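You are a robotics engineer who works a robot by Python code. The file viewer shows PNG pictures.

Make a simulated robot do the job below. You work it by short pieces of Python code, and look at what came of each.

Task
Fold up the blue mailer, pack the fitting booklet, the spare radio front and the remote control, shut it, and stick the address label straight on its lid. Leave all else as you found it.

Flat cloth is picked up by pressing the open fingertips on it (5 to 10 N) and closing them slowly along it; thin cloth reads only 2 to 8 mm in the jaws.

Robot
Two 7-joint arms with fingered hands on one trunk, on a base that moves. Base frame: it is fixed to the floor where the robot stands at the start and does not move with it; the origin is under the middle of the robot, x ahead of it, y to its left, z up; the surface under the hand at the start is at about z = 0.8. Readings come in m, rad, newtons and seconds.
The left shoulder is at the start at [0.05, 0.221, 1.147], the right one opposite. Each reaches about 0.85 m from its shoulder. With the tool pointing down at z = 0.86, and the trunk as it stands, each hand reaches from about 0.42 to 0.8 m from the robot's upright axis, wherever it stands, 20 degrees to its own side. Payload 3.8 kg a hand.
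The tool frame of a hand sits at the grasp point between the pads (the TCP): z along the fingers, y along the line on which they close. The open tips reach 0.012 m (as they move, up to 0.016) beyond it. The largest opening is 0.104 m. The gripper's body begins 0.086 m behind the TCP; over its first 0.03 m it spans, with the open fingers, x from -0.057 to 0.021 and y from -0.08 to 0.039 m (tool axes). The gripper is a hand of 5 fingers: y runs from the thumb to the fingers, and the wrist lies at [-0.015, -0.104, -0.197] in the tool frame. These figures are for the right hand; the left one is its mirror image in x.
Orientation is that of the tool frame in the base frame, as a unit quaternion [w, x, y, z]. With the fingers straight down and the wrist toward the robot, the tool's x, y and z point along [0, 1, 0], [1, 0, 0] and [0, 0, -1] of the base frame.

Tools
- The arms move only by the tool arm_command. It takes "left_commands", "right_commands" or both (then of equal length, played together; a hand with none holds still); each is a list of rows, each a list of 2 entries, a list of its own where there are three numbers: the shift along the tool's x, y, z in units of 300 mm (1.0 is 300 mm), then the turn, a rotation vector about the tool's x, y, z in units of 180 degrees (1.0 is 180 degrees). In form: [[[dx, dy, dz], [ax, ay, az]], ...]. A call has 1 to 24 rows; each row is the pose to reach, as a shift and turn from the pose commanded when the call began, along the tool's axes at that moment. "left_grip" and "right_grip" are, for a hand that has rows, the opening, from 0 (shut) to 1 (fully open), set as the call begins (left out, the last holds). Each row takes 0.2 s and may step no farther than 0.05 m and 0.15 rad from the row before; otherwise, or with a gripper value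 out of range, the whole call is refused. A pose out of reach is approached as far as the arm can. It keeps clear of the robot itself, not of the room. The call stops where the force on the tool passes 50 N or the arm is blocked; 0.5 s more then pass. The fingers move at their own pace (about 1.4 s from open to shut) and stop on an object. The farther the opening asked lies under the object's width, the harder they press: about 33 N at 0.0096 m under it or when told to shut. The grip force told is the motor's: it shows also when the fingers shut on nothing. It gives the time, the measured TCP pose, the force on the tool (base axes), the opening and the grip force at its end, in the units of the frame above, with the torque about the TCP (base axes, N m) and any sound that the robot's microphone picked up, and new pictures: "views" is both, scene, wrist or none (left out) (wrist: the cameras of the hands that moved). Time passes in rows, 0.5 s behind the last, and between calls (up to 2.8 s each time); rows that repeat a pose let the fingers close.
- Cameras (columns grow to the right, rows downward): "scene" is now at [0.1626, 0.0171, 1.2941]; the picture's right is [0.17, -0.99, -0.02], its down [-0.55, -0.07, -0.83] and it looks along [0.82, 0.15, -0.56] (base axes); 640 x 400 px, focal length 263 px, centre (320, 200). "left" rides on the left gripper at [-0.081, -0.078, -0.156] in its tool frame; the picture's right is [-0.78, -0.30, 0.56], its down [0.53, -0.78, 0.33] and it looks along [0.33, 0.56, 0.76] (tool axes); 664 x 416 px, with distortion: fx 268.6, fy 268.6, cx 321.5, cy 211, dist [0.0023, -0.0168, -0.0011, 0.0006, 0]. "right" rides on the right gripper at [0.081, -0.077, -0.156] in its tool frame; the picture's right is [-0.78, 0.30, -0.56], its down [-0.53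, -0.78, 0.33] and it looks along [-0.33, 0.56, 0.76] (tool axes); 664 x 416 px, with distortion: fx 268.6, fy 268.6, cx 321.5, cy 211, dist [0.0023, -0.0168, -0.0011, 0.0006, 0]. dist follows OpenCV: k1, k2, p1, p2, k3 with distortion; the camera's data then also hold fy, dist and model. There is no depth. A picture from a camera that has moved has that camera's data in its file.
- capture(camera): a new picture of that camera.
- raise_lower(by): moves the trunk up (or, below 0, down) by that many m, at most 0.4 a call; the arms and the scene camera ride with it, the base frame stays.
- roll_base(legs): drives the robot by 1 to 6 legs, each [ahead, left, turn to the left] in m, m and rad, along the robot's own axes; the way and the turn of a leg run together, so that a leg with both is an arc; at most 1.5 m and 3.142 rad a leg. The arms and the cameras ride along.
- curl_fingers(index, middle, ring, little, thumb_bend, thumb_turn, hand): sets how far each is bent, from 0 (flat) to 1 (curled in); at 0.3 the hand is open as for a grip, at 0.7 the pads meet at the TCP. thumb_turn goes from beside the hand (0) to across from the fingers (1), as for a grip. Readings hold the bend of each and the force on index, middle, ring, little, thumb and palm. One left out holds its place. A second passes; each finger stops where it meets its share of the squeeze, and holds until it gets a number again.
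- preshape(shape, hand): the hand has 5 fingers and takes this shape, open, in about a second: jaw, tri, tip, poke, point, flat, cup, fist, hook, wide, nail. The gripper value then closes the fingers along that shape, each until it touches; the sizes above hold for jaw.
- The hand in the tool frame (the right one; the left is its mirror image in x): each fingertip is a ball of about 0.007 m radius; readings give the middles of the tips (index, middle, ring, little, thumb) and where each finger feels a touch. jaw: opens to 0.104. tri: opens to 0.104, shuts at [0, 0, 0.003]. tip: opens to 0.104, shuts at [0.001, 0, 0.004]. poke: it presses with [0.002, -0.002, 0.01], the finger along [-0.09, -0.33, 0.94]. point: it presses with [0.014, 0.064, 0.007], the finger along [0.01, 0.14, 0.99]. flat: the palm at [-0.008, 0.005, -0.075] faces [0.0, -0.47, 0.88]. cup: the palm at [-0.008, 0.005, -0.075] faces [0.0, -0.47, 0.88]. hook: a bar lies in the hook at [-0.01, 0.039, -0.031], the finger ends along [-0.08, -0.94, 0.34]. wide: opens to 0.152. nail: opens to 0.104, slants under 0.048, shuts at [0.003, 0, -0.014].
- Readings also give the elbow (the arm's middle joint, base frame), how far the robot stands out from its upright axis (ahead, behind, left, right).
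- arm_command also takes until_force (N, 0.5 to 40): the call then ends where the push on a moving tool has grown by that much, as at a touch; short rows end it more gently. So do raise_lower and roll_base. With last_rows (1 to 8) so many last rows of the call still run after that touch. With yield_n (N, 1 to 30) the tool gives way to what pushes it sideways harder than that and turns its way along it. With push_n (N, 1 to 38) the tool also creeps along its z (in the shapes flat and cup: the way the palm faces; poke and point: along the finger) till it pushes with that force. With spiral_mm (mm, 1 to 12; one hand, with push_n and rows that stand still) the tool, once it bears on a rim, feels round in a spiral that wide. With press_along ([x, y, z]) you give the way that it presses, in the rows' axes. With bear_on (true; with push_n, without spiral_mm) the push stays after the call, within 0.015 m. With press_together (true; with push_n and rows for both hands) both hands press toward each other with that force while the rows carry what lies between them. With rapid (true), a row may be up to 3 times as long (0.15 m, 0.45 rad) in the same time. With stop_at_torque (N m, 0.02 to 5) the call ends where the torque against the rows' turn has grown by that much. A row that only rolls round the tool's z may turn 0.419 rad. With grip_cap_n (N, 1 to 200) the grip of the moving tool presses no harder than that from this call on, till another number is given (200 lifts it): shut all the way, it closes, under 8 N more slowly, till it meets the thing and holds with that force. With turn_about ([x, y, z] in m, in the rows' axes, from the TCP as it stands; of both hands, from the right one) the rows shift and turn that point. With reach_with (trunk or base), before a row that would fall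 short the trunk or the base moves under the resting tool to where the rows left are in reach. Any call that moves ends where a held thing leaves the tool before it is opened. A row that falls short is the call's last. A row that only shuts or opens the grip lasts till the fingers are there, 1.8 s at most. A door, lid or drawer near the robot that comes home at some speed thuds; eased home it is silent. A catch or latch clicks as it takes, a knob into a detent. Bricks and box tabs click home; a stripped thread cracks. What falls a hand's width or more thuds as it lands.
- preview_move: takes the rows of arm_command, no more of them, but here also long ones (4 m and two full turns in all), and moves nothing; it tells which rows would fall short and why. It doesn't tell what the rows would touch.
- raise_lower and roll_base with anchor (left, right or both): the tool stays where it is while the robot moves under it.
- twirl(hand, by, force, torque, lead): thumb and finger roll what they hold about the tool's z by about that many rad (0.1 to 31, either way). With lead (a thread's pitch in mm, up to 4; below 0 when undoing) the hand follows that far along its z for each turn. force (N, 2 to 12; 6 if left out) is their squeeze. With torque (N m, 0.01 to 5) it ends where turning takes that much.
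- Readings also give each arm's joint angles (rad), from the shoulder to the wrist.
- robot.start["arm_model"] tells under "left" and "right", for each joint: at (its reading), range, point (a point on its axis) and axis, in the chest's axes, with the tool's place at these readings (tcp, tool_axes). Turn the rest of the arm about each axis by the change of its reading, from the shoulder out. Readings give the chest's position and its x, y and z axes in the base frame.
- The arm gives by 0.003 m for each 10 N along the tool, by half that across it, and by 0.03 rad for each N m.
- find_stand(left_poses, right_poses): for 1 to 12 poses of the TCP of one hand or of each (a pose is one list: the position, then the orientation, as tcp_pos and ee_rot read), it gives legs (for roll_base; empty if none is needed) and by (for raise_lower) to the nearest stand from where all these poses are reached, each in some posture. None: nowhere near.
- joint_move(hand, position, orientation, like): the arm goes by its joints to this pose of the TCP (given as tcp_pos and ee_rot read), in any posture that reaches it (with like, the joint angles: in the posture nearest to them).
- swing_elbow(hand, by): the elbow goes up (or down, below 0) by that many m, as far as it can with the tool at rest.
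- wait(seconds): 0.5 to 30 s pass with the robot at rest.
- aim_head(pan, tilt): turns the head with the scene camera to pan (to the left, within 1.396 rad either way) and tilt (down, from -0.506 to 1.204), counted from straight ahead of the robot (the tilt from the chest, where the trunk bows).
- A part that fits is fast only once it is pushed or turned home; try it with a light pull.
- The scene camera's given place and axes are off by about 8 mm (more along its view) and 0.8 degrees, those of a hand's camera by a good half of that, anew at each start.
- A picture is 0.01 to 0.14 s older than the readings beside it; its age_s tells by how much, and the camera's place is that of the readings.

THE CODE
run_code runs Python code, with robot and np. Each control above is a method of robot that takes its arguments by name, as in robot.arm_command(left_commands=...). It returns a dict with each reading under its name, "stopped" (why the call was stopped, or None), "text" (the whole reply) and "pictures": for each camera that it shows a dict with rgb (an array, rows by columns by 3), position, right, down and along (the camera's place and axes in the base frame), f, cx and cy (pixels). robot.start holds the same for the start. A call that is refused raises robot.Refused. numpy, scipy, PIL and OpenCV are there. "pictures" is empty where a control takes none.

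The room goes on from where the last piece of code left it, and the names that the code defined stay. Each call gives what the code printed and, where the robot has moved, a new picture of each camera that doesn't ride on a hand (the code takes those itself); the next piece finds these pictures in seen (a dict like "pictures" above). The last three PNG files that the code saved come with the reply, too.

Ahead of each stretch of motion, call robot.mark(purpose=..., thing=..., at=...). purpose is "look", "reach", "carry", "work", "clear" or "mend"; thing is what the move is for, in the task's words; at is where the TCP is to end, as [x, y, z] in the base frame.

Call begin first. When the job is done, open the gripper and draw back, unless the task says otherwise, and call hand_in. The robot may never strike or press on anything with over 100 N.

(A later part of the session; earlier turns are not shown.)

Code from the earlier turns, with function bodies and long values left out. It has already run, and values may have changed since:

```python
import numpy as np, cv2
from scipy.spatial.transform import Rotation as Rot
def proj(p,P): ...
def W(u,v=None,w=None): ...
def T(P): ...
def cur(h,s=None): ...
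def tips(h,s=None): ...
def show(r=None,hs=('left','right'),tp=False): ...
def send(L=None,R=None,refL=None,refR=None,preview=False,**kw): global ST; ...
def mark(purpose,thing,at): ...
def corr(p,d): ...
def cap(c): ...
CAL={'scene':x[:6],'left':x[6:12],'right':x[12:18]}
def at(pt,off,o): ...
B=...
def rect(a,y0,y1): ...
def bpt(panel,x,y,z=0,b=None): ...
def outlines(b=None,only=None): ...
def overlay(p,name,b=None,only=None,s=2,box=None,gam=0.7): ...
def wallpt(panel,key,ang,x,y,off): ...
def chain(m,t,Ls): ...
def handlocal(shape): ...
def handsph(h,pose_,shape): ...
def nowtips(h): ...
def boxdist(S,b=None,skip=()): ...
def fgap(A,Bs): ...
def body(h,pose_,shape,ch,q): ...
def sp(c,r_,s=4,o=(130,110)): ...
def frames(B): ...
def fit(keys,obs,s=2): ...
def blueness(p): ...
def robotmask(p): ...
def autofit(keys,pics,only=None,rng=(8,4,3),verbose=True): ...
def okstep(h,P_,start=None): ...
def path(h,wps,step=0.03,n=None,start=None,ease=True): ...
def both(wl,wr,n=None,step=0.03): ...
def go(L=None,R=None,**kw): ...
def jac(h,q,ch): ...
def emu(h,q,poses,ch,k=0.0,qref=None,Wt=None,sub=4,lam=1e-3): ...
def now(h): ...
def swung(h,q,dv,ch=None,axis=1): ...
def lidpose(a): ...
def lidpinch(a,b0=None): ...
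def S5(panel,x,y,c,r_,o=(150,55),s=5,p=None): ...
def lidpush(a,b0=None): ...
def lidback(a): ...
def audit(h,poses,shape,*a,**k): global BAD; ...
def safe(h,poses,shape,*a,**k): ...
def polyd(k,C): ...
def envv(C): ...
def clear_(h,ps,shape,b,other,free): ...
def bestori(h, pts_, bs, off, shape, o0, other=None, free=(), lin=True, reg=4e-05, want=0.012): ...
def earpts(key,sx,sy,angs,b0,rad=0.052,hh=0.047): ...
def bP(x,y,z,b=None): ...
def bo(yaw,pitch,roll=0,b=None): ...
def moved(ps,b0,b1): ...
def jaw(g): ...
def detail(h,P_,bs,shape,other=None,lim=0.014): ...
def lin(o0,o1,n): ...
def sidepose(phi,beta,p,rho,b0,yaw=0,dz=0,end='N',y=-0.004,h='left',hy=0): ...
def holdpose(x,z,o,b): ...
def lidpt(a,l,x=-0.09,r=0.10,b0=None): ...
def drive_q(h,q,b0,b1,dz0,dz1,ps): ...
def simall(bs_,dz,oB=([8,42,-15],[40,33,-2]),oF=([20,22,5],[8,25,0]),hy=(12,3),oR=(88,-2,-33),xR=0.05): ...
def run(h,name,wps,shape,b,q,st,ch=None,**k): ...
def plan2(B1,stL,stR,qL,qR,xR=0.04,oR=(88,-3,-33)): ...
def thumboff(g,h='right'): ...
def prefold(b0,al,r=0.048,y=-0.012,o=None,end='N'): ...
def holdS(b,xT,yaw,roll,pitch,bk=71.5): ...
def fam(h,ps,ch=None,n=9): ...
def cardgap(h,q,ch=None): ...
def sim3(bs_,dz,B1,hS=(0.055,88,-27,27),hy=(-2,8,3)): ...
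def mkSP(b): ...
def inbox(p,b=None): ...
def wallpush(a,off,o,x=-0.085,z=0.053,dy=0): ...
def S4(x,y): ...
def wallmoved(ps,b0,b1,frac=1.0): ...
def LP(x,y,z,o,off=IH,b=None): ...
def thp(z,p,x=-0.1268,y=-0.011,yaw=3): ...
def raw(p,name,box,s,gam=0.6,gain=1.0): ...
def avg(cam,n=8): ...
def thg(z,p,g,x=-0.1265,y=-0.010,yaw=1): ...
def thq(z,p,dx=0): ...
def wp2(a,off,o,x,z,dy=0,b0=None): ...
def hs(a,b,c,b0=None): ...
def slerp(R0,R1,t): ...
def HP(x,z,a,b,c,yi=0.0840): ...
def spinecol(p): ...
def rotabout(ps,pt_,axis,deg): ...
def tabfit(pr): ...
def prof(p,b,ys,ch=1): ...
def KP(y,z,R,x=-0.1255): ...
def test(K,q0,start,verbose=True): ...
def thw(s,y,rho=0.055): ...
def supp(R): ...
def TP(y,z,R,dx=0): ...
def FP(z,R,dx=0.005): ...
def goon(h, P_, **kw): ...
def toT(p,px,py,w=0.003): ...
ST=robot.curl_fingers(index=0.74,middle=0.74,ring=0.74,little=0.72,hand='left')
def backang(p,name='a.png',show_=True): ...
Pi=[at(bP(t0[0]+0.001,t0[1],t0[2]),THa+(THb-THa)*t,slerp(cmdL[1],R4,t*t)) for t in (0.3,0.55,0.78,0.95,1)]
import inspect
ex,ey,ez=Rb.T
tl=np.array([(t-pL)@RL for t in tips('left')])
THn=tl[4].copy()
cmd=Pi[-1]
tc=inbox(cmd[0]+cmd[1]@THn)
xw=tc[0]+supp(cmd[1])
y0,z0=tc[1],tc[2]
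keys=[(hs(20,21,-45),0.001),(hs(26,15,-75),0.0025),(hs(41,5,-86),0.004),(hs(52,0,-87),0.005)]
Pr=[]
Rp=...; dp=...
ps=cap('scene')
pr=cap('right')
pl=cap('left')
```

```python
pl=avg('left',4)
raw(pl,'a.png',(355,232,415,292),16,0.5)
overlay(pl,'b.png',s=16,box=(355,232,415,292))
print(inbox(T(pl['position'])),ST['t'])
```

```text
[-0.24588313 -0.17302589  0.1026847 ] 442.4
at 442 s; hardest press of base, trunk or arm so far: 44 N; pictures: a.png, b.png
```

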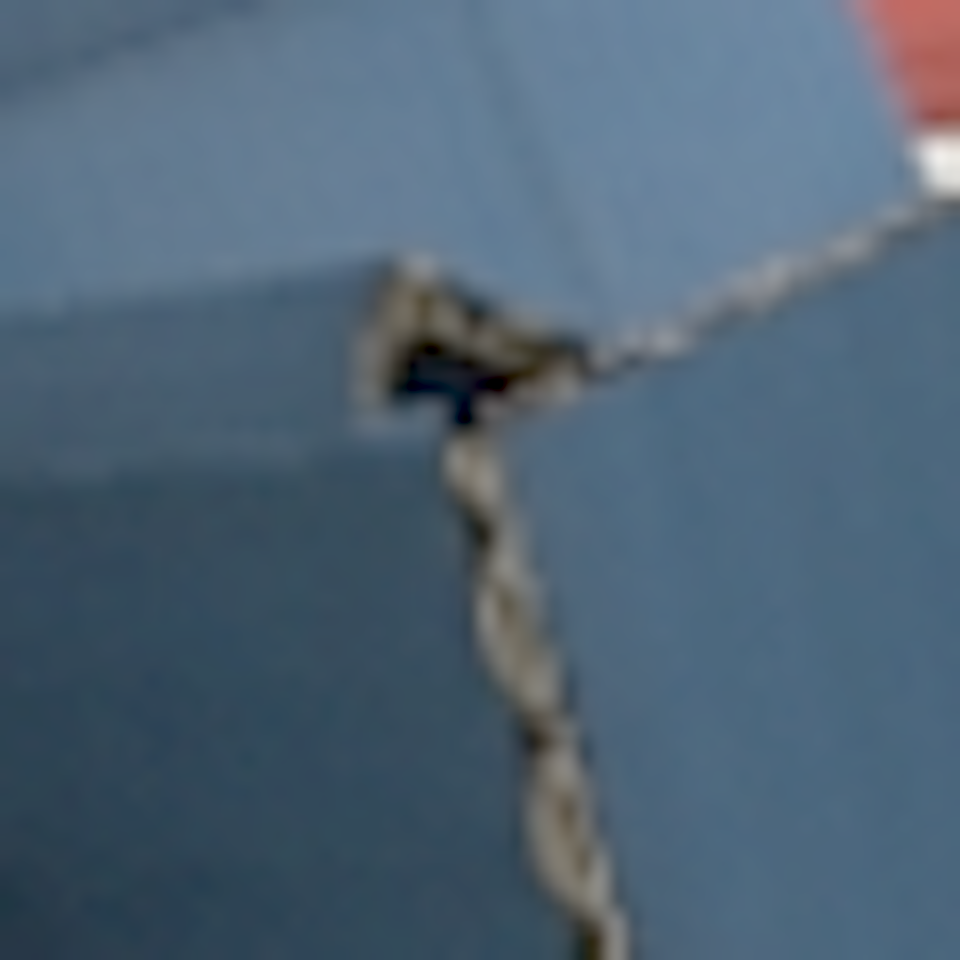

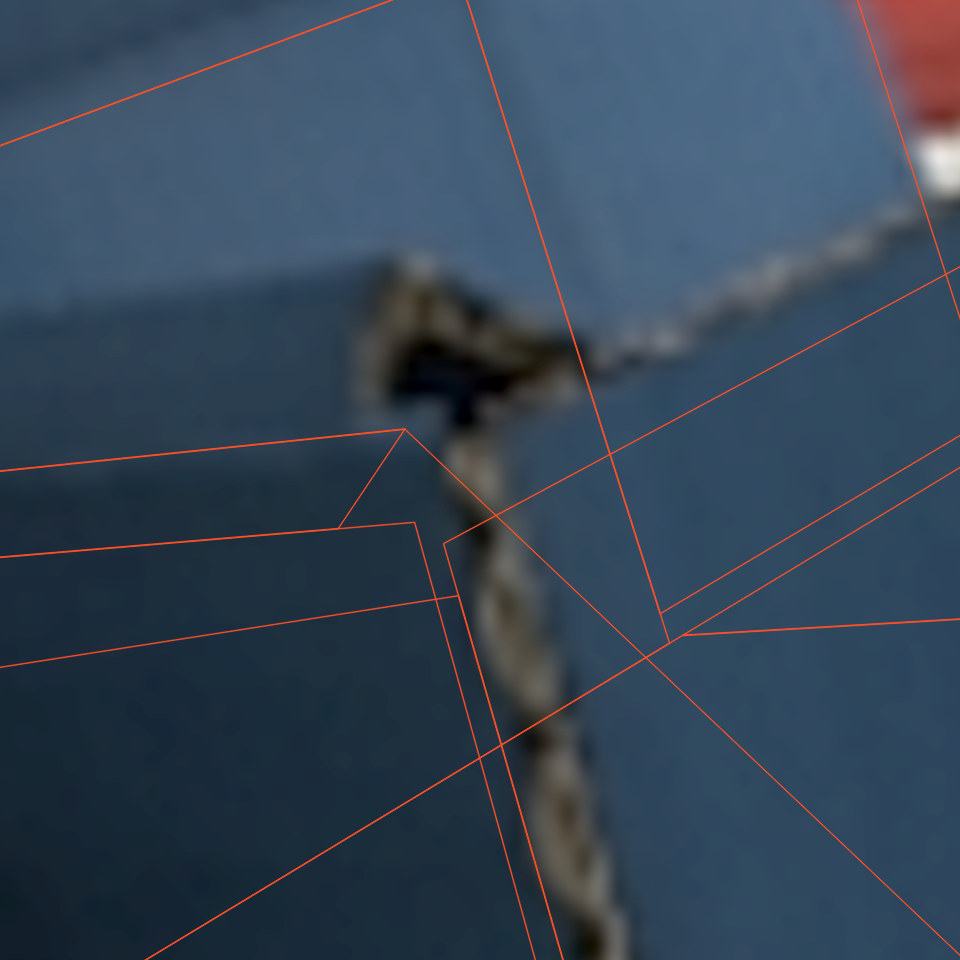

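```python
raw(pl,'a.png',(365,205,445,285),12,0.5)
for bk in (88,80):
    b=dict(B,back=bk,lid=97.8-bk);overlay(pl,'b.png' if bk==88 else 'c.png',b=b,s=12,box=(365,205,445,285),only=['back','eBF','lid','wF','front','base'])
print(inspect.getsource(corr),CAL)
```

```text
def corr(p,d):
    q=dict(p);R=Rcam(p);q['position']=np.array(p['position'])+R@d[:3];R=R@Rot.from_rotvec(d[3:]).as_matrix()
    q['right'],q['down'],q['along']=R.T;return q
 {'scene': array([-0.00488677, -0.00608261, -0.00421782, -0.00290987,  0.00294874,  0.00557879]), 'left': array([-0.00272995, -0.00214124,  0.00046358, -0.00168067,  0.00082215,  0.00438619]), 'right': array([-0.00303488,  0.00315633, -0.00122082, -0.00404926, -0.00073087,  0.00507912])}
at 442 s; hardest press of base, trunk or arm so far: 44 N; pictures: a.png, b.png, c.png
```

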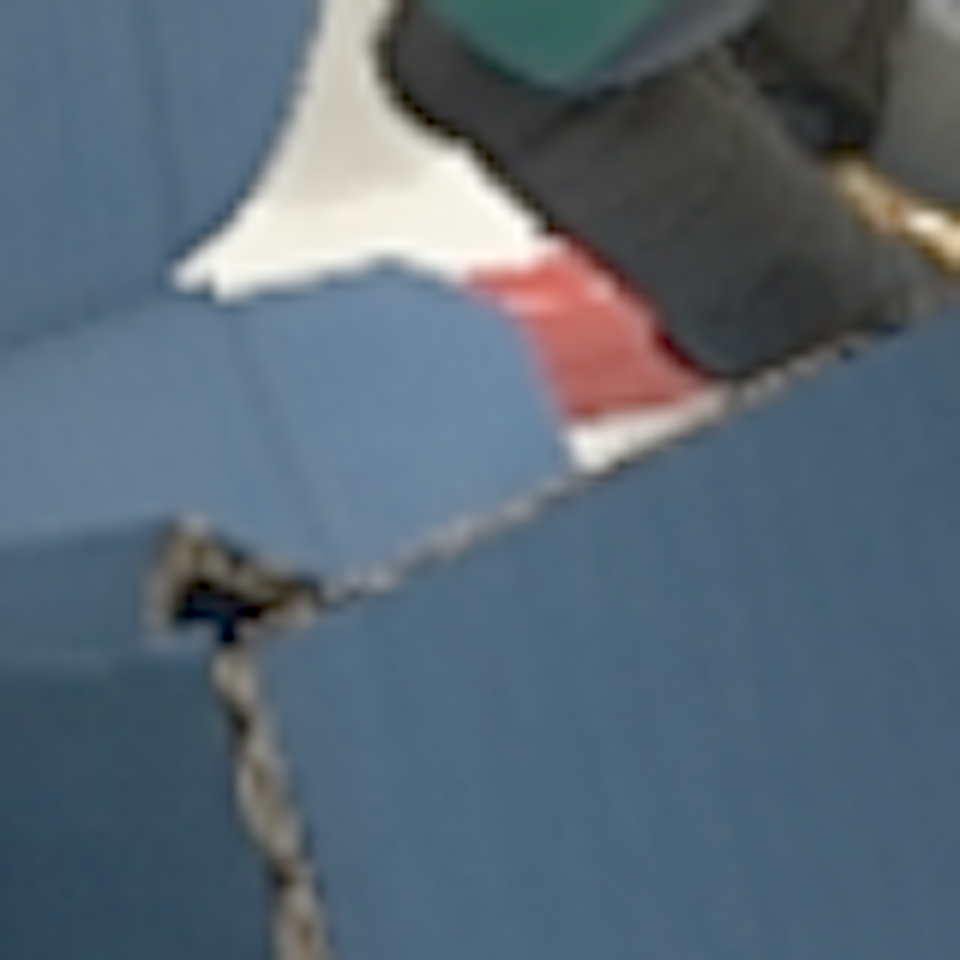

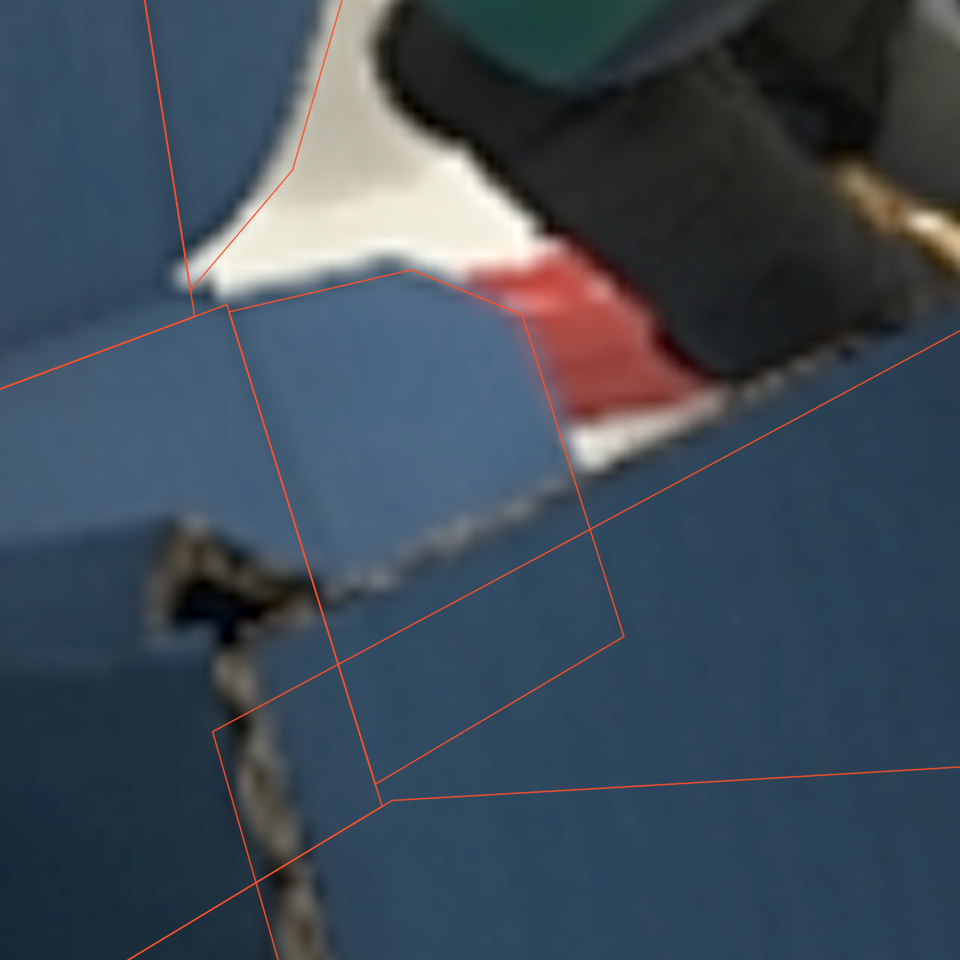

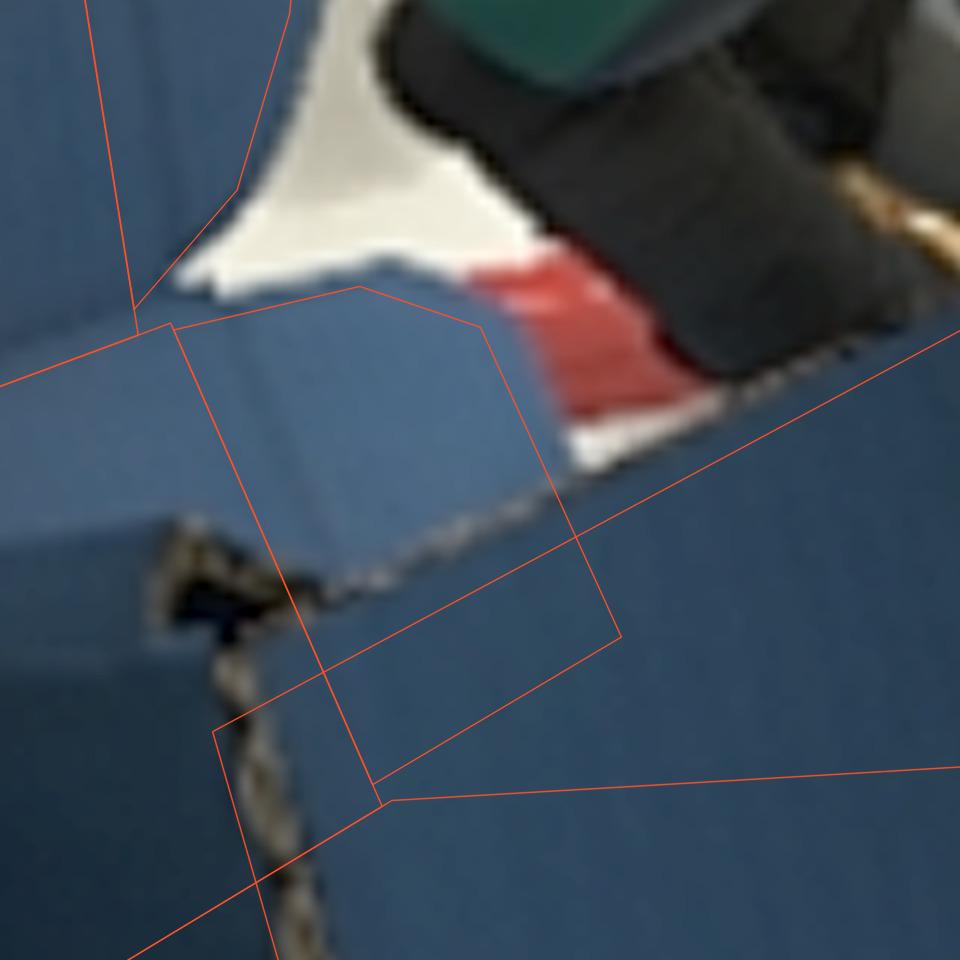

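```python
B['back']=81;B['lid']=16.8;B['s1N']=48;B['s2N']=70
cmd=Pr[9]
R1=hs(33,6,-86)
P1=path('left',[TP(y0,0.054,R1,0.0015)],start=cmd)
P1+=path('left',[TP(y0,0.040,R1,0.0015)],step=0.004,start=P1[-1])
for i,(p,R) in enumerate(P1): print(i,[ (inbox(p+R@t)*1000).round().astype(int).tolist() for t in tl])
_=audit('left',P1,tl*[-1,1,1],other=now('right'),skip=(('thumb','sN'),))
```

```text
0 [[-103, -27, 95], [-110, -14, 89], [-118, 1, 86], [-134, 13, 88], [-121, -38, 55]]
1 [[-100, -30, 94], [-107, -16, 89], [-114, -1, 87], [-129, 12, 91], [-121, -38, 55]]
2 [[-98, -33, 93], [-104, -19, 89], [-110, -3, 88], [-123, 11, 93], [-121, -38, 54]]
3 [[-95, -37, 92], [-101, -22, 89], [-106, -5, 89], [-118, 9, 95], [-121, -38, 54]]
4 [[-94, -39, 91], [-99, -24, 88], [-103, -7, 90], [-114, 8, 97], [-120, -37, 54]]
5 [[-94, -39, 89], [-99, -24, 86], [-103, -7, 88], [-114, 8, 95], [-120, -37, 52]]
6 [[-94, -39, 86], [-99, -24, 83], [-103, -7, 84], [-114, 8, 91], [-120, -37, 49]]
7 [[-94, -39, 82], [-99, -24, 80], [-103, -7, 81], [-114, 8, 88], [-120, -37, 45]]
8 [[-94, -39, 79], [-99, -24, 76], [-103, -7, 78], [-114, 8, 85], [-120, -37, 42]]
9 [[-94, -39, 77], [-99, -24, 74], [-103, -7, 76], [-114, 8, 83], [-120, -37, 40]]
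left err 0.000 {'eFN': (-0.001, 'thumbtip', 3), 'eBN': (0.013, 'f3tip', 9), 'sN': (-0.007, 'thumbtip', 4), 's1N': (-0.001, 'f3tip', 9), 's2N': (-0.004, 'f2tip', 9)} min|j6| 0.79 limit j2 0.71 q [ 0.45  0.47 -1.16  1.65 -1.31 -0.79  1.95]
at 442 s; hardest press of base, trunk or arm so far: 44 N; pictures: none, as the robot has not moved
```

```python
R1=hs(31,7,-85)
P1=path('left',[TP(y0,0.054,R1,0.001)],start=cmd)
P1+=path('left',[TP(y0,0.040,R1,0.0)],step=0.004,start=P1[-1])
mark('work','mailer side wall',P1[-1][0])
send(L=P1,refL=cmd);cmd=P1[-1];show(tp=True)
def st():
    print('tips',[ (inbox(t)*1000).round(1).tolist() for t in tips('left')])
    p,R=cur('left');print('touch',[None if t is None else (inbox(p+R@np.array(t))*1000).round(1).tolist() for t in ST['left_touch']])
st()
pl=cap('left');ps=cap('scene')
autofit(['back'],[ps],only=['lid','tuck','wF'],rng=(8,5,3))
c=proj(pl,W(bP(-0.114,-0.0715,0.074)))[0].astype(int);raw(pl,'a.png',(c[0]-60,c[1]-45,c[0]+40,c[1]+35),10,0.5)
overlay(ps,'b.png',s=5,box=(260,30,420,230))
```

```text
t 444.9 stopped: None []
  left [-0.3048 -0.0416  0.0639] [ 4.  59.1 -4. ] F [-7.   0.7  9.1] gap 0.03 ff [0.0, 1.1, 3.5, 0.0, 7.0, 0.0] elb [-0.78  0.16  0.16] [('left_touch', [None, [0.0128, 0.0171, 0.003], [0.0284, 0.0198, 0.0007], None, [-0.0042, -0.0226, 0.0125]])]
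   tips [[-0.2898, -0.0451, 0.0813], [-0.2906, -0.0289, 0.0805], [-0.2946, -0.0115, 0.0821], [-0.3052, 0.0032, 0.0884], [-0.3136, -0.0449, 0.043]] bend [0.59, 0.58, 0.57, 0.58, 0.59, 1.0]
  right [-0.1558 -0.092   0.0435] [ 94.7  -6.3 -36.1] F [ 8.5  0.6 13.4] gap 0.0 ff [22.1, 8.7, 1.5, 0.1, 30.7, 0.1] elb [-0.46 -0.44  0.24] [('right_touch', [[0.0056, -0.001, 0.004], [-0.0104, -0.0032, 0.0032], [-0.0268, -0.0064, -0.0007], None, [-0.0036, -0.0046, 0.0038]])]
   tips [[-0.158, -0.0901, 0.0371], [-0.1449, -0.0911, 0.0476], [-0.1329, -0.0902, 0.0593], [-0.1288, -0.0867, 0.0786], [-0.1525, -0.1016, 0.043]] bend [0.71, 0.72, 0.72, 0.72, 0.7, 1.0]
tips [[-101.4, -38.8, 79.8], [-103.7, -22.8, 79.0], [-109.3, -5.8, 80.6], [-121.3, 7.8, 86.9], [-125.1, -40.8, 41.5]]
touch [None, [-107.7, -21.4, 74.6], [-110.9, -5.9, 77.0], None, [-116.5, -42.8, 36.9]]
{'back': 82.6} n [56] med 0.75
at 445 s; hardest press of base, trunk or arm so far: 44 N; pictures: scene, a.png, b.png
```

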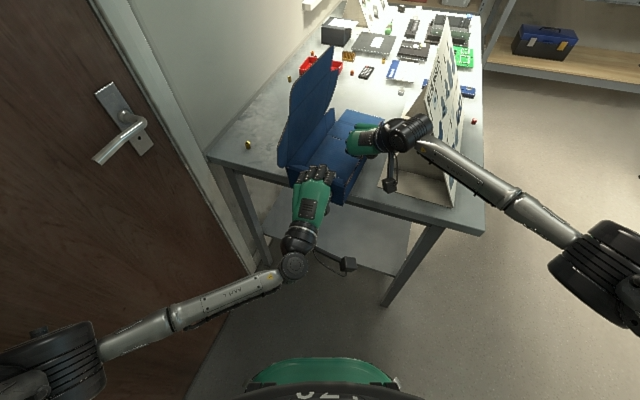

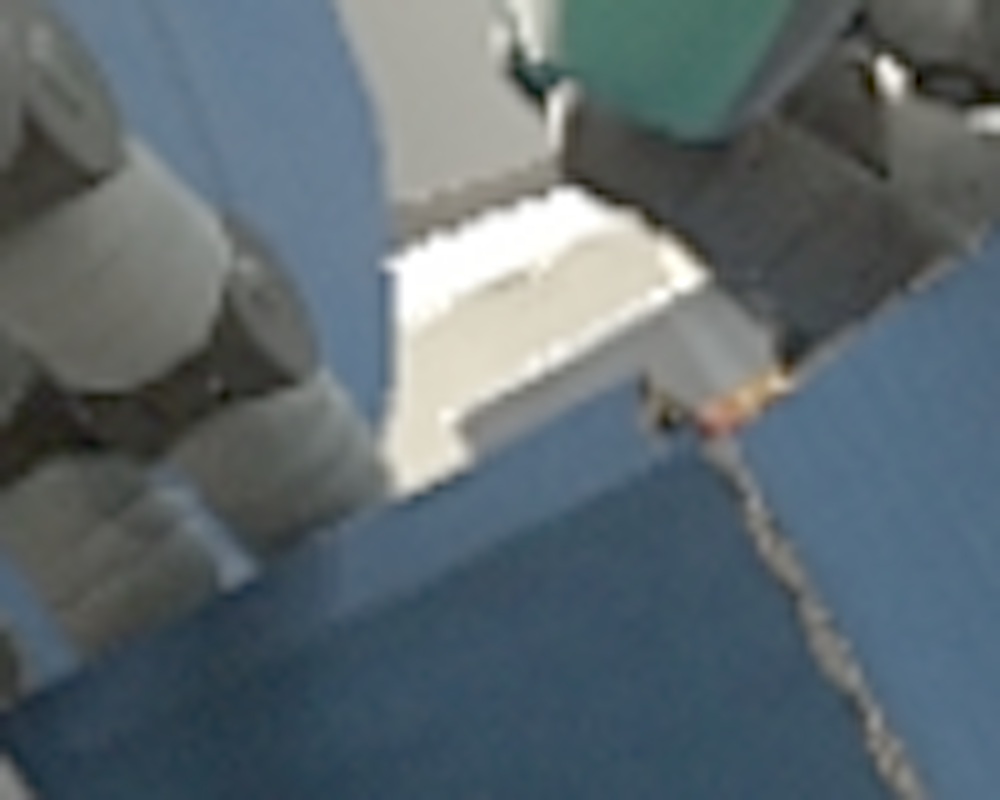

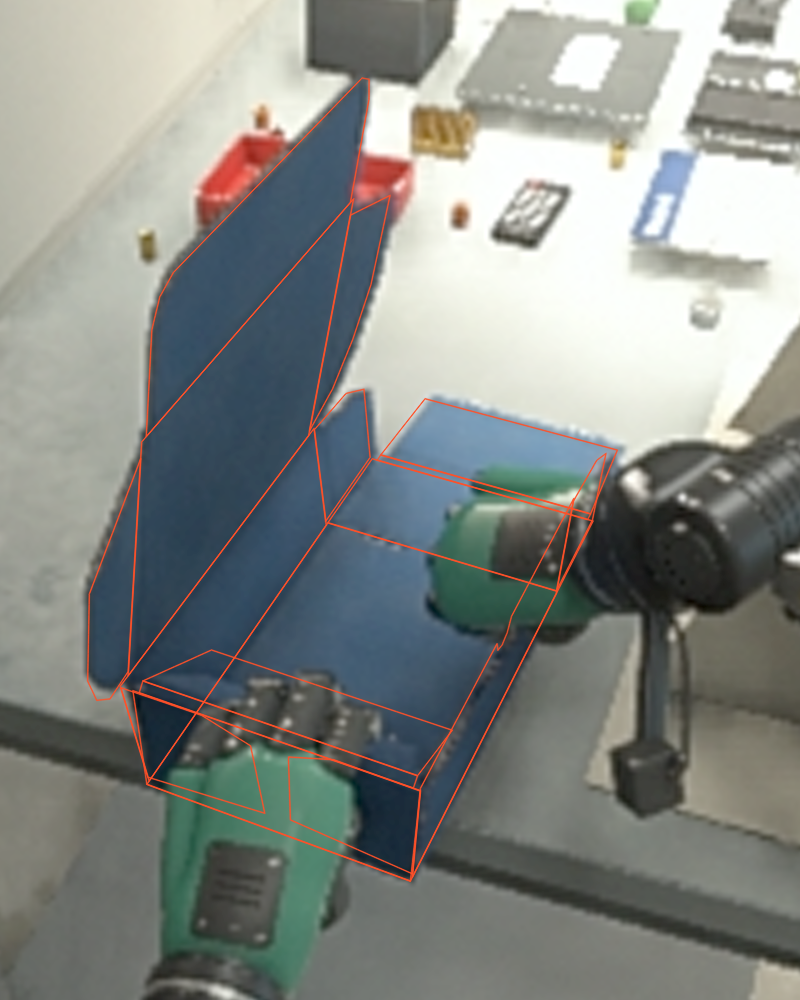

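```python
P1=path('left',[TP(y0,0.031,R1,0.0)],step=0.004,start=cmd)
send(L=P1,refL=cmd);cmd=P1[-1];show(tp=True);st()
def lk():
    global pl,ps
    pl=cap('left');ps=cap('scene')
    autofit(['back'],[ps],only=['lid','tuck','wF'],rng=(8,5,3))
    c=proj(pl,W(bP(-0.114,-0.0715,0.074)))[0].astype(int);raw(pl,'a.png',(c[0]-60,c[1]-45,c[0]+40,c[1]+35),10,0.5)
    overlay(ps,'b.png',s=5,box=(260,30,420,230))
lk();pr=cap('right');raw(pr,'c.png',(260,0,440,140),6,0.6)
```

```text
t 446.6 stopped: None []
  left [-0.3055 -0.0414  0.0578] [ 3.9 59.2 -4. ] F [-9.5 -0.5 12.6] gap 0.0312 ff [3.0, 4.0, 2.3, 0.0, 15.0, 0.1] elb [-0.78  0.16  0.16] [('left_touch', [[-0.0055, 0.0179, -0.0011], [0.011, 0.0199, 0.0023], [0.0279, 0.0252, 0.0003], None, [-0.0028, -0.0222, 0.0107]])]
   tips [[-0.2905, -0.0449, 0.0752], [-0.2893, -0.0281, 0.0763], [-0.2913, -0.01, 0.0812], [-0.3091, 0.0029, 0.0779], [-0.3139, -0.0421, 0.0402]] bend [0.59, 0.56, 0.53, 0.63, 0.58, 1.0]
  right [-0.1561 -0.0917  0.0418] [ 94.7  -6.4 -36.3] F [ 9.4  0.7 12.1] gap 0.0 ff [22.9, 8.9, 1.1, 0.0, 30.8, 0.0] elb [-0.46 -0.44  0.24] [('right_touch', [[0.0059, 0.0004, 0.0044], [-0.0098, -0.0032, 0.003], [-0.0282, -0.0062, 0.0007], None, [-0.0029, -0.0052, 0.0027]])]
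   tips [[-0.1583, -0.0898, 0.0354], [-0.146, -0.0894, 0.0466], [-0.1325, -0.0894, 0.0576], [-0.1292, -0.0864, 0.077], [-0.1517, -0.1009, 0.0418]] bend [0.71, 0.72, 0.71, 0.72, 0.7, 1.0]
tips [[-102.1, -38.7, 73.7], [-102.5, -21.9, 74.8], [-106.2, -4.0, 79.7], [-125.1, 7.2, 76.4], [-125.6, -38.1, 38.7]]
touch [[-108.6, -39.7, 72.6], [-107.3, -22.8, 71.4], [-109.1, -5.6, 75.8], None, [-118.8, -41.4, 32.0]]
{'back': 82.8} n [57] med 0.69
at 447 s; hardest press of base, trunk or arm so far: 44 N; pictures: scene, a.png, b.png, c.png
```

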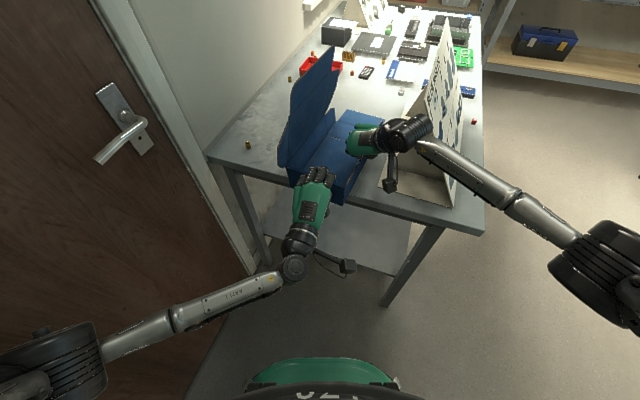

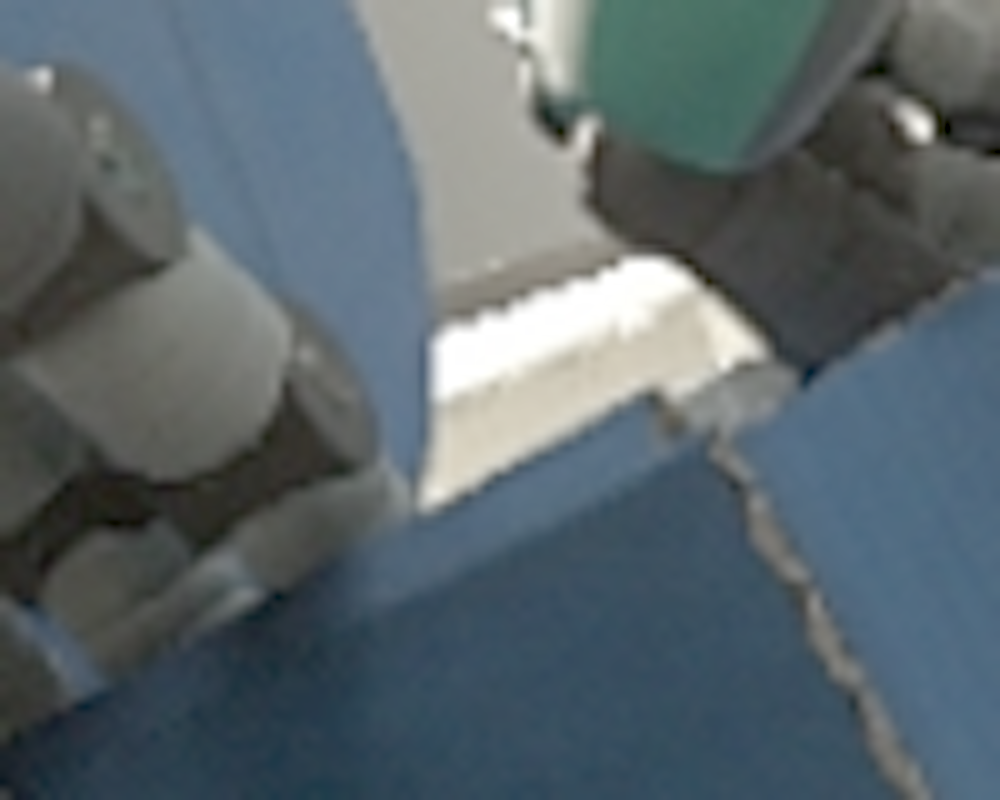

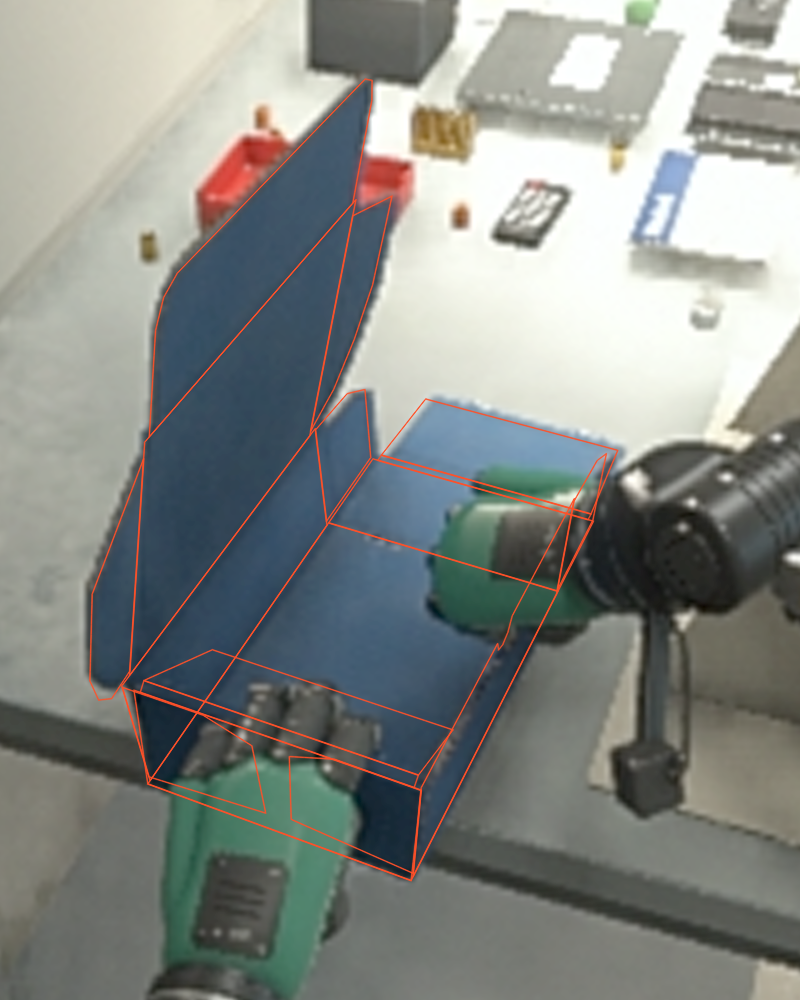

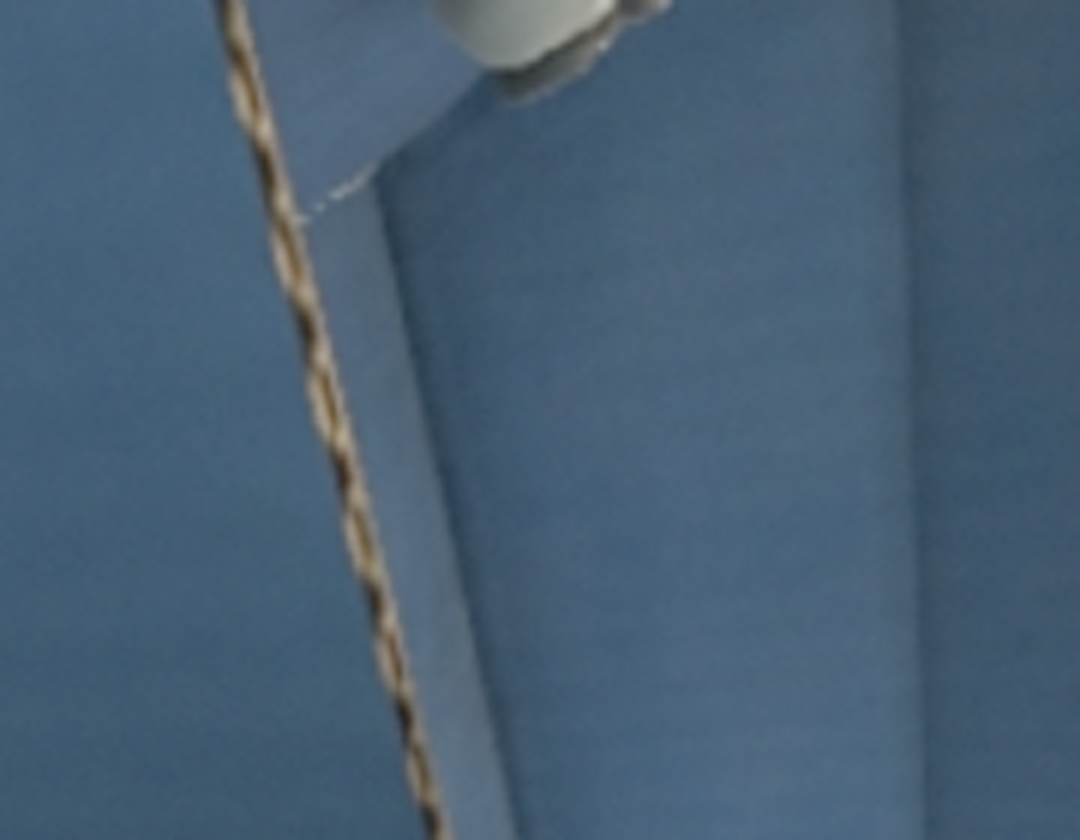

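```python
MID=np.array([0,0,0.003])
def MP(x,y,z,R): return at(bP(x,y,z),MID,R)
m0=inbox(cmd[0]+cmd[1]@MID);print(m0, inbox(cur('left')[0]+cur('left')[1]@MID))
K=[(40,5,-86,-0.1128,0.0490),(52,2,-87,-0.1128,0.0445),(66,0,-88,-0.113,0.039),(80,0,-88,-0.113,0.033)]
P2=[];prev=(31,7,-85,m0[0],m0[2])
for k in K:
    for i in (1,2,3):
        a=np.array(prev)+(np.array(k)-np.array(prev))*i/3;P2.append(MP(a[3],m0[1],a[4],hs(*a[:3])))
    prev=k
print(okstep('left',P2,cmd))
_=audit('left',P2,jaw(0.12),other=now('right'),skip=('sN','s1N','s2N','eFN','eBN'))
send(L=P2,refL=cmd,preview=True);print(ST['left_grip_force'] if 'left_grip_force' in ST else [k for k in ST if 'left' in k])
```

```text
[-0.11134113 -0.03614275  0.04747661] [-0.11479976 -0.03634168  0.05476929]
True
left err 0.000 {'other': (0.04, 'f0', 'mcp', 11)} min|j6| 0.72 limit j4 0.72 q [ 0.94  0.5  -1.32  1.7   0.32 -0.96  0.94]
every row is in reach
left fingertips at the last pose, as now bent (base frame): [[0.43, 0.1, 0.838], [0.443, 0.113, 0.837], [0.456, 0.124, 0.842], [0.453, 0.144, 0.853], [0.4, 0.13, 0.832]]
['left_tcp_pos', 'left_ee_rot', 'left_ft_force', 'left_torque', 'left_finger_gap', 'left_gripper_force', 'left_shape', 'left_bend', 'left_finger forces', 'left_fingertips', 'left_touch', 'left_joint angles', 'left_elbow', "left joints allow a turn about the tool's z of", 'trunk travel left (down, up)']
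at 447 s; hardest press of base, trunk or arm so far: 44 N; pictures: scene
```

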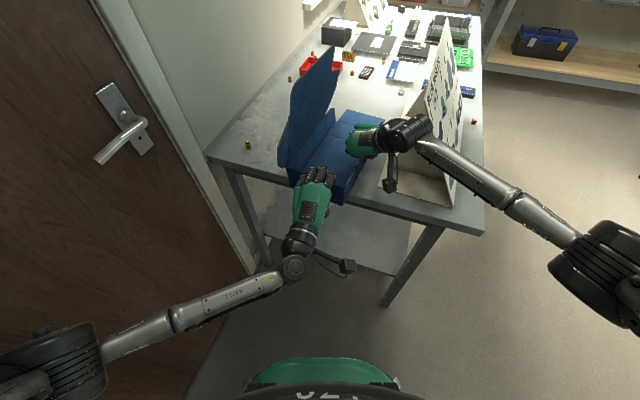

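```python
mark('work','mailer inner wall',P2[-1][0])
send(L=P2,refL=cmd,left_grip=0,grip_cap_n=14);cmd=P2[-1];show(tp=True);st();print(ST['left_gripper_force'])
print(ST['text'][-600:])
lk();pr=cap('right');raw(pr,'c.png',(260,0,440,140),6,0.6)
```

```text
t 449.4 stopped: None []
  left [-0.3006 -0.0399  0.0605] [-2.7 12.3  1.6] F [-14.5   5.4  37.6] gap 0.0192 ff [6.5, 4.2, 0.1, 26.6, 11.0, 0.0] elb [-0.68  0.2   0.25] [('left_touch', [[-0.0057, 0.0088, 0.0028], [0.0111, 0.0096, 0.0032], None, [0.04, 0.0016, -0.0124], [-0.0008, -0.0059, 0.0017]])]
   tips [[-0.2882, -0.046, 0.0617], [-0.2851, -0.0295, 0.0607], [-0.28, -0.0142, 0.0652], [-0.3017, 0.0017, 0.08], [-0.3111, -0.04, 0.057]] bend [0.67, 0.65, 0.61, 0.74, 0.64, 1.0]
  right [-0.1568 -0.0938  0.0416] [ 94.6  -6.4 -36.4] F [11.4 -0.7 10.6] gap 0.0 ff [23.0, 7.3, 1.2, 0.1, 30.7, 0.0] elb [-0.46 -0.44  0.24] [('right_touch', [[0.0061, 0.0004, 0.0035], [-0.0089, -0.003, 0.0031], [-0.0276, -0.0054, -0.0001], None, [-0.0035, -0.0052, 0.0027]])]
   tips [[-0.159, -0.0919, 0.0351], [-0.1468, -0.0911, 0.0448], [-0.1341, -0.0919, 0.0578], [-0.13, -0.0885, 0.0769], [-0.1528, -0.103, 0.0408]] bend [0.71, 0.72, 0.72, 0.72, 0.7, 1.0]
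tips [[-99.7, -39.6, 60.2], [-98.2, -22.9, 59.2], [-94.5, -7.1, 63.7], [-117.7, 6.6, 78.5], [-123.1, -35.7, 55.5]]
touch [[-103.2, -39.9, 58.0], [-103.1, -23.1, 58.2], None, [-115.6, 4.9, 72.6], [-118.0, -35.6, 56.1]]
13.8
0031], [-0.0276, -0.0054, -0.0001], -, [-0.0035, -0.0052, 0.0027]]
right_joint angles: [0.881, 0.51, -0.97, 1.349, -2.358, 0.766, 2.344]
right_elbow: [0.0734, -0.1454, 1.0364]
left joints allow a turn about the tool's z of: [2.443, -1.745]
trunk travel left (down, up): [-0.286, 0.171]
robot x, y, heading: [-0.0917, 0.2369, -0.193]
stands out: [0.674, 0.352, 0.408, 0.422]
chest position: [-0.103, 0.2386, 1.2137]
chest axes: [[0.9783, -0.1936, -0.0733], [0.1941, 0.981, -0.0006], [0.072, -0.0137, 0.9973]]
head pan, tilt: [0.0, 0.85]
hardest press of base, trunk or arm so far: 44 N
stops so far: 1
{'back': 83.5} n [50] med 0.75
at 449 s; hardest press of base, trunk or arm so far: 44 N; pictures: scene, a.png, b.png, c.png
```

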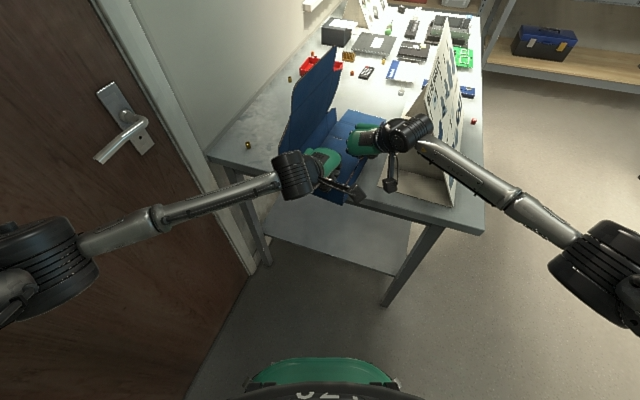

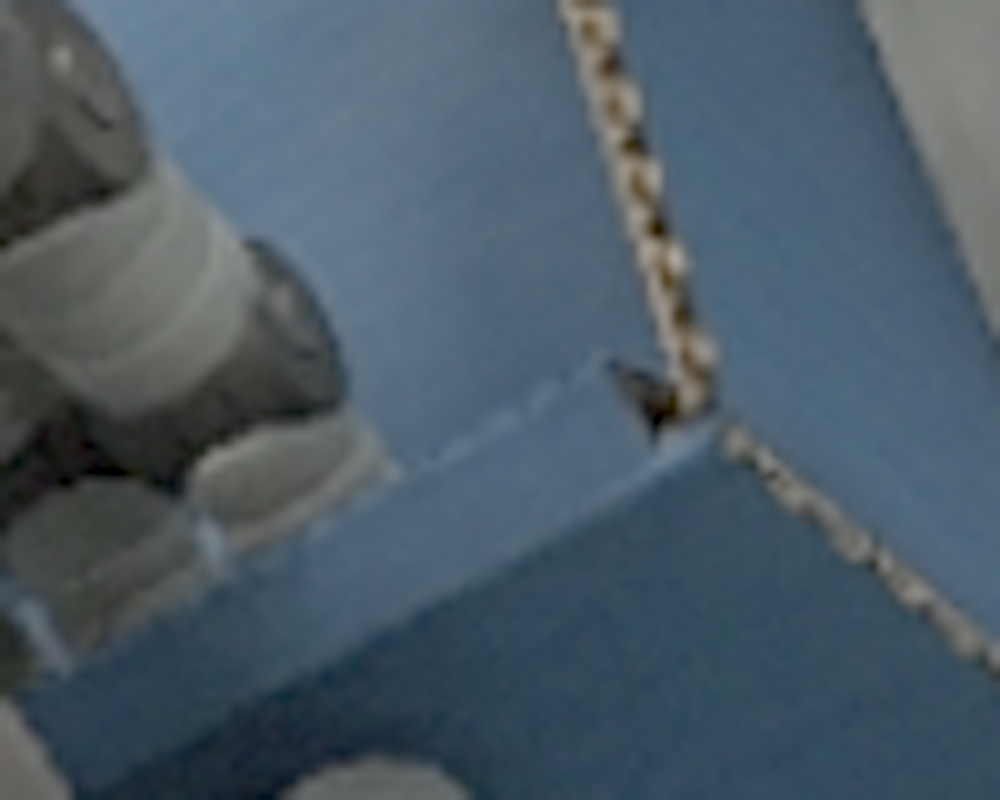

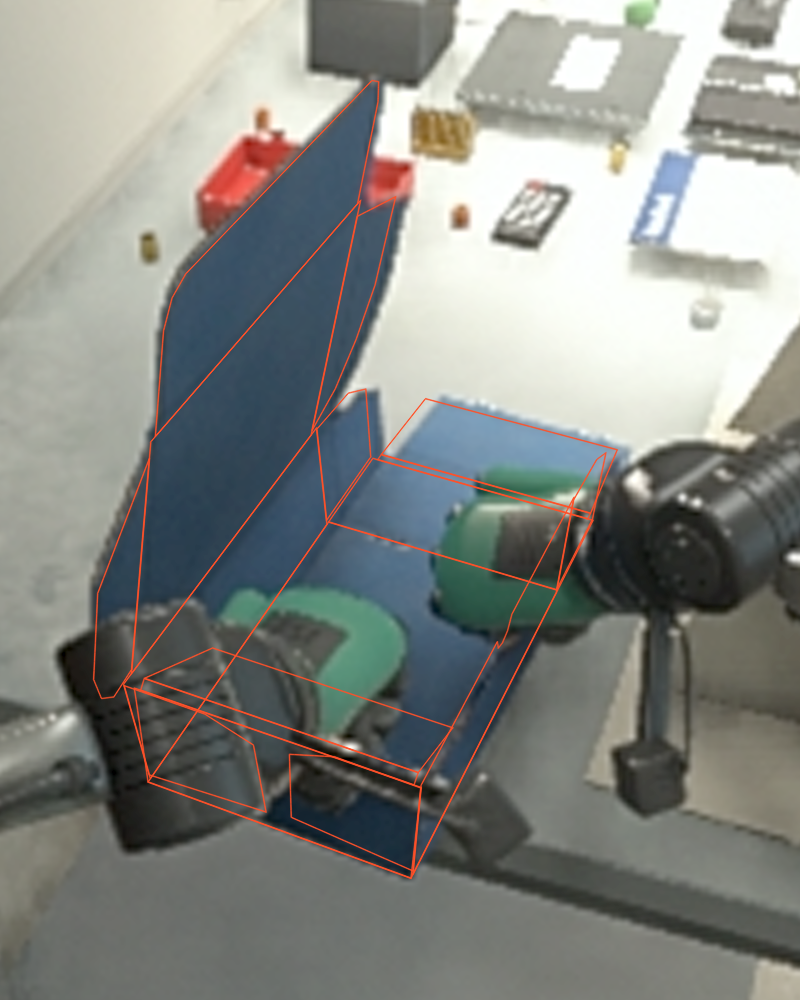

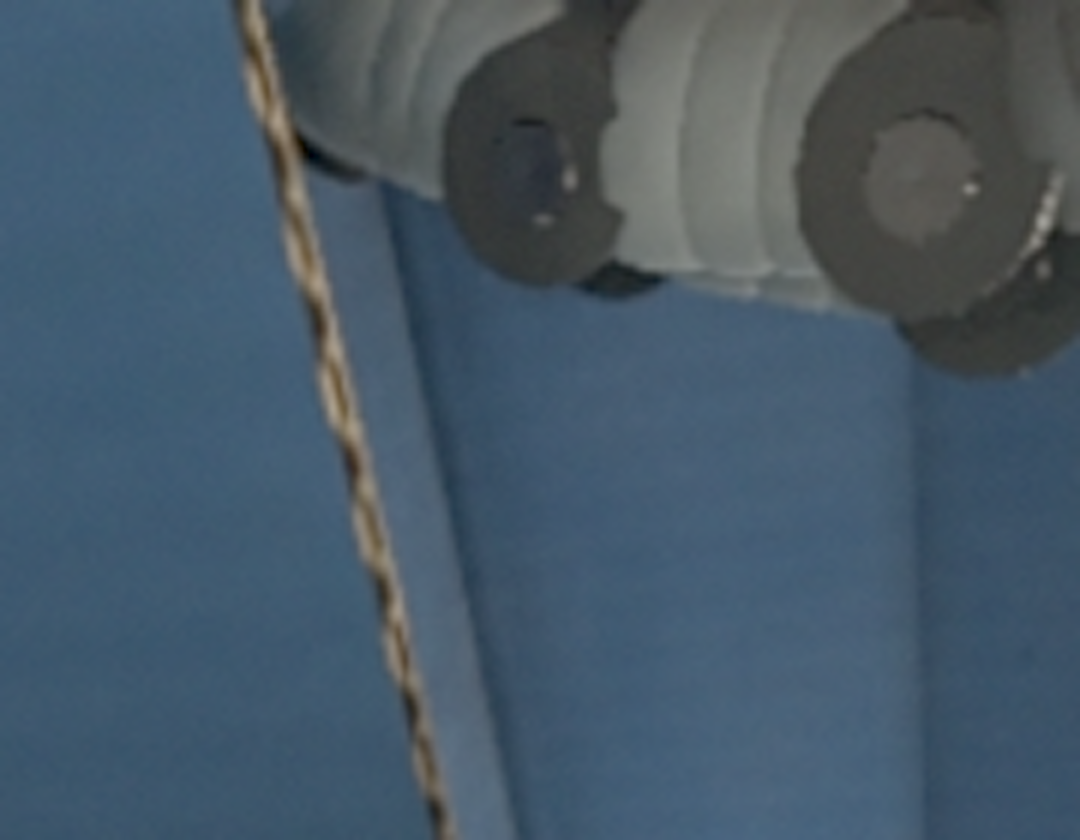

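```python
p,R=cur('left')
tg=(p-0.003*ex-0.006*ez,R)
P3=path('left',[tg],step=0.007,start=cmd)+[tg]*2
send(L=P3,refL=cmd,left_grip=0,grip_cap_n=40);cmd=tg;show(tp=True);st();print(ST['left_gripper_force'])
print(ST['text'][:300])
lk();pr=cap('right');raw(pr,'c.png',(260,0,440,140),6,0.6)
```

```text
t 450.7 stopped: None []
  left [-0.3027 -0.0397  0.0618] [-2.6 13.3  2. ] F [-4.5  1.  10.5] gap 0.012 ff [17.2, 10.3, 2.2, 11.7, 23.6, 0.0] elb [-0.69  0.2   0.24] [('left_mean force', [-3.99, 2.95, 11.23]), ('left_touch', [[-0.0079, 0.0093, 0.0041], [0.0109, 0.0097, 0.0042], [0.0272, 0.0105, -0.0003], [0.038, 0.0043, -0.0109], [-0.0026, -0.0044, 0.0023]])]
   tips [[-0.2901, -0.0484, 0.0611], [-0.2869, -0.0297, 0.0621], [-0.2865, -0.0138, 0.0678], [-0.304, 0.0013, 0.0787], [-0.3099, -0.0404, 0.0595]] bend [0.66, 0.64, 0.64, 0.73, 0.65, 1.0]
  right [-0.1569 -0.0925  0.0435] [ 94.9  -6.6 -36.3] F [ 5.9 -1.3 12. ] gap 0.0 ff [22.2, 7.5, 1.6, 0.0, 31.9, 0.1] elb [-0.46 -0.45  0.24] [('right_mean force', [4.9, -4.35, 12.6]), ('right_touch', [[0.0066, -0.0015, 0.0034], [-0.0101, -0.0036, 0.0024], [-0.0272, -0.0051, 0.0002], None, [-0.0025, -0.0053, 0.0035]])]
   tips [[-0.1592, -0.0906, 0.0371], [-0.1464, -0.09, 0.0476], [-0.1341, -0.0905, 0.0597], [-0.13, -0.087, 0.0787], [-0.1529, -0.1016, 0.0427]] bend [0.71, 0.72, 0.72, 0.72, 0.7, 1.0]
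tips [[-101.4, -42.1, 59.6], [-99.9, -23.3, 60.6], [-101.0, -7.4, 66.3], [-119.9, 6.0, 77.2], [-121.8, -36.1, 58.0]]
touch [[-104.3, -42.0, 58.2], [-104.8, -23.2, 58.8], [-105.9, -7.1, 64.0], [-114.9, 2.9, 73.2], [-118.3, -37.4, 57.0]]
33.4
t: 450.7
left_tcp_pos: [0.4144, 0.1199, 0.8618]
left_ee_rot: [0.094, 0.876, 0.468, 0.07]
left_ft_force: [-3.3, 3.2, 10.5]
left_mean force: [-3.99, 2.95, 11.23]
left_torque: [0.08, -0.3, 0.3]
left_finger_gap: 0.012
left_gripper_force: 33.4
left_shape: jaw
left_bend: [0.66, 0.64, 0.64, 0.73, 0.65, 1.0
{'back': 83.5} n [49] med 0.75
at 451 s; hardest press of base, trunk or arm so far: 44 N; pictures: scene, a.png, b.png, c.png
```

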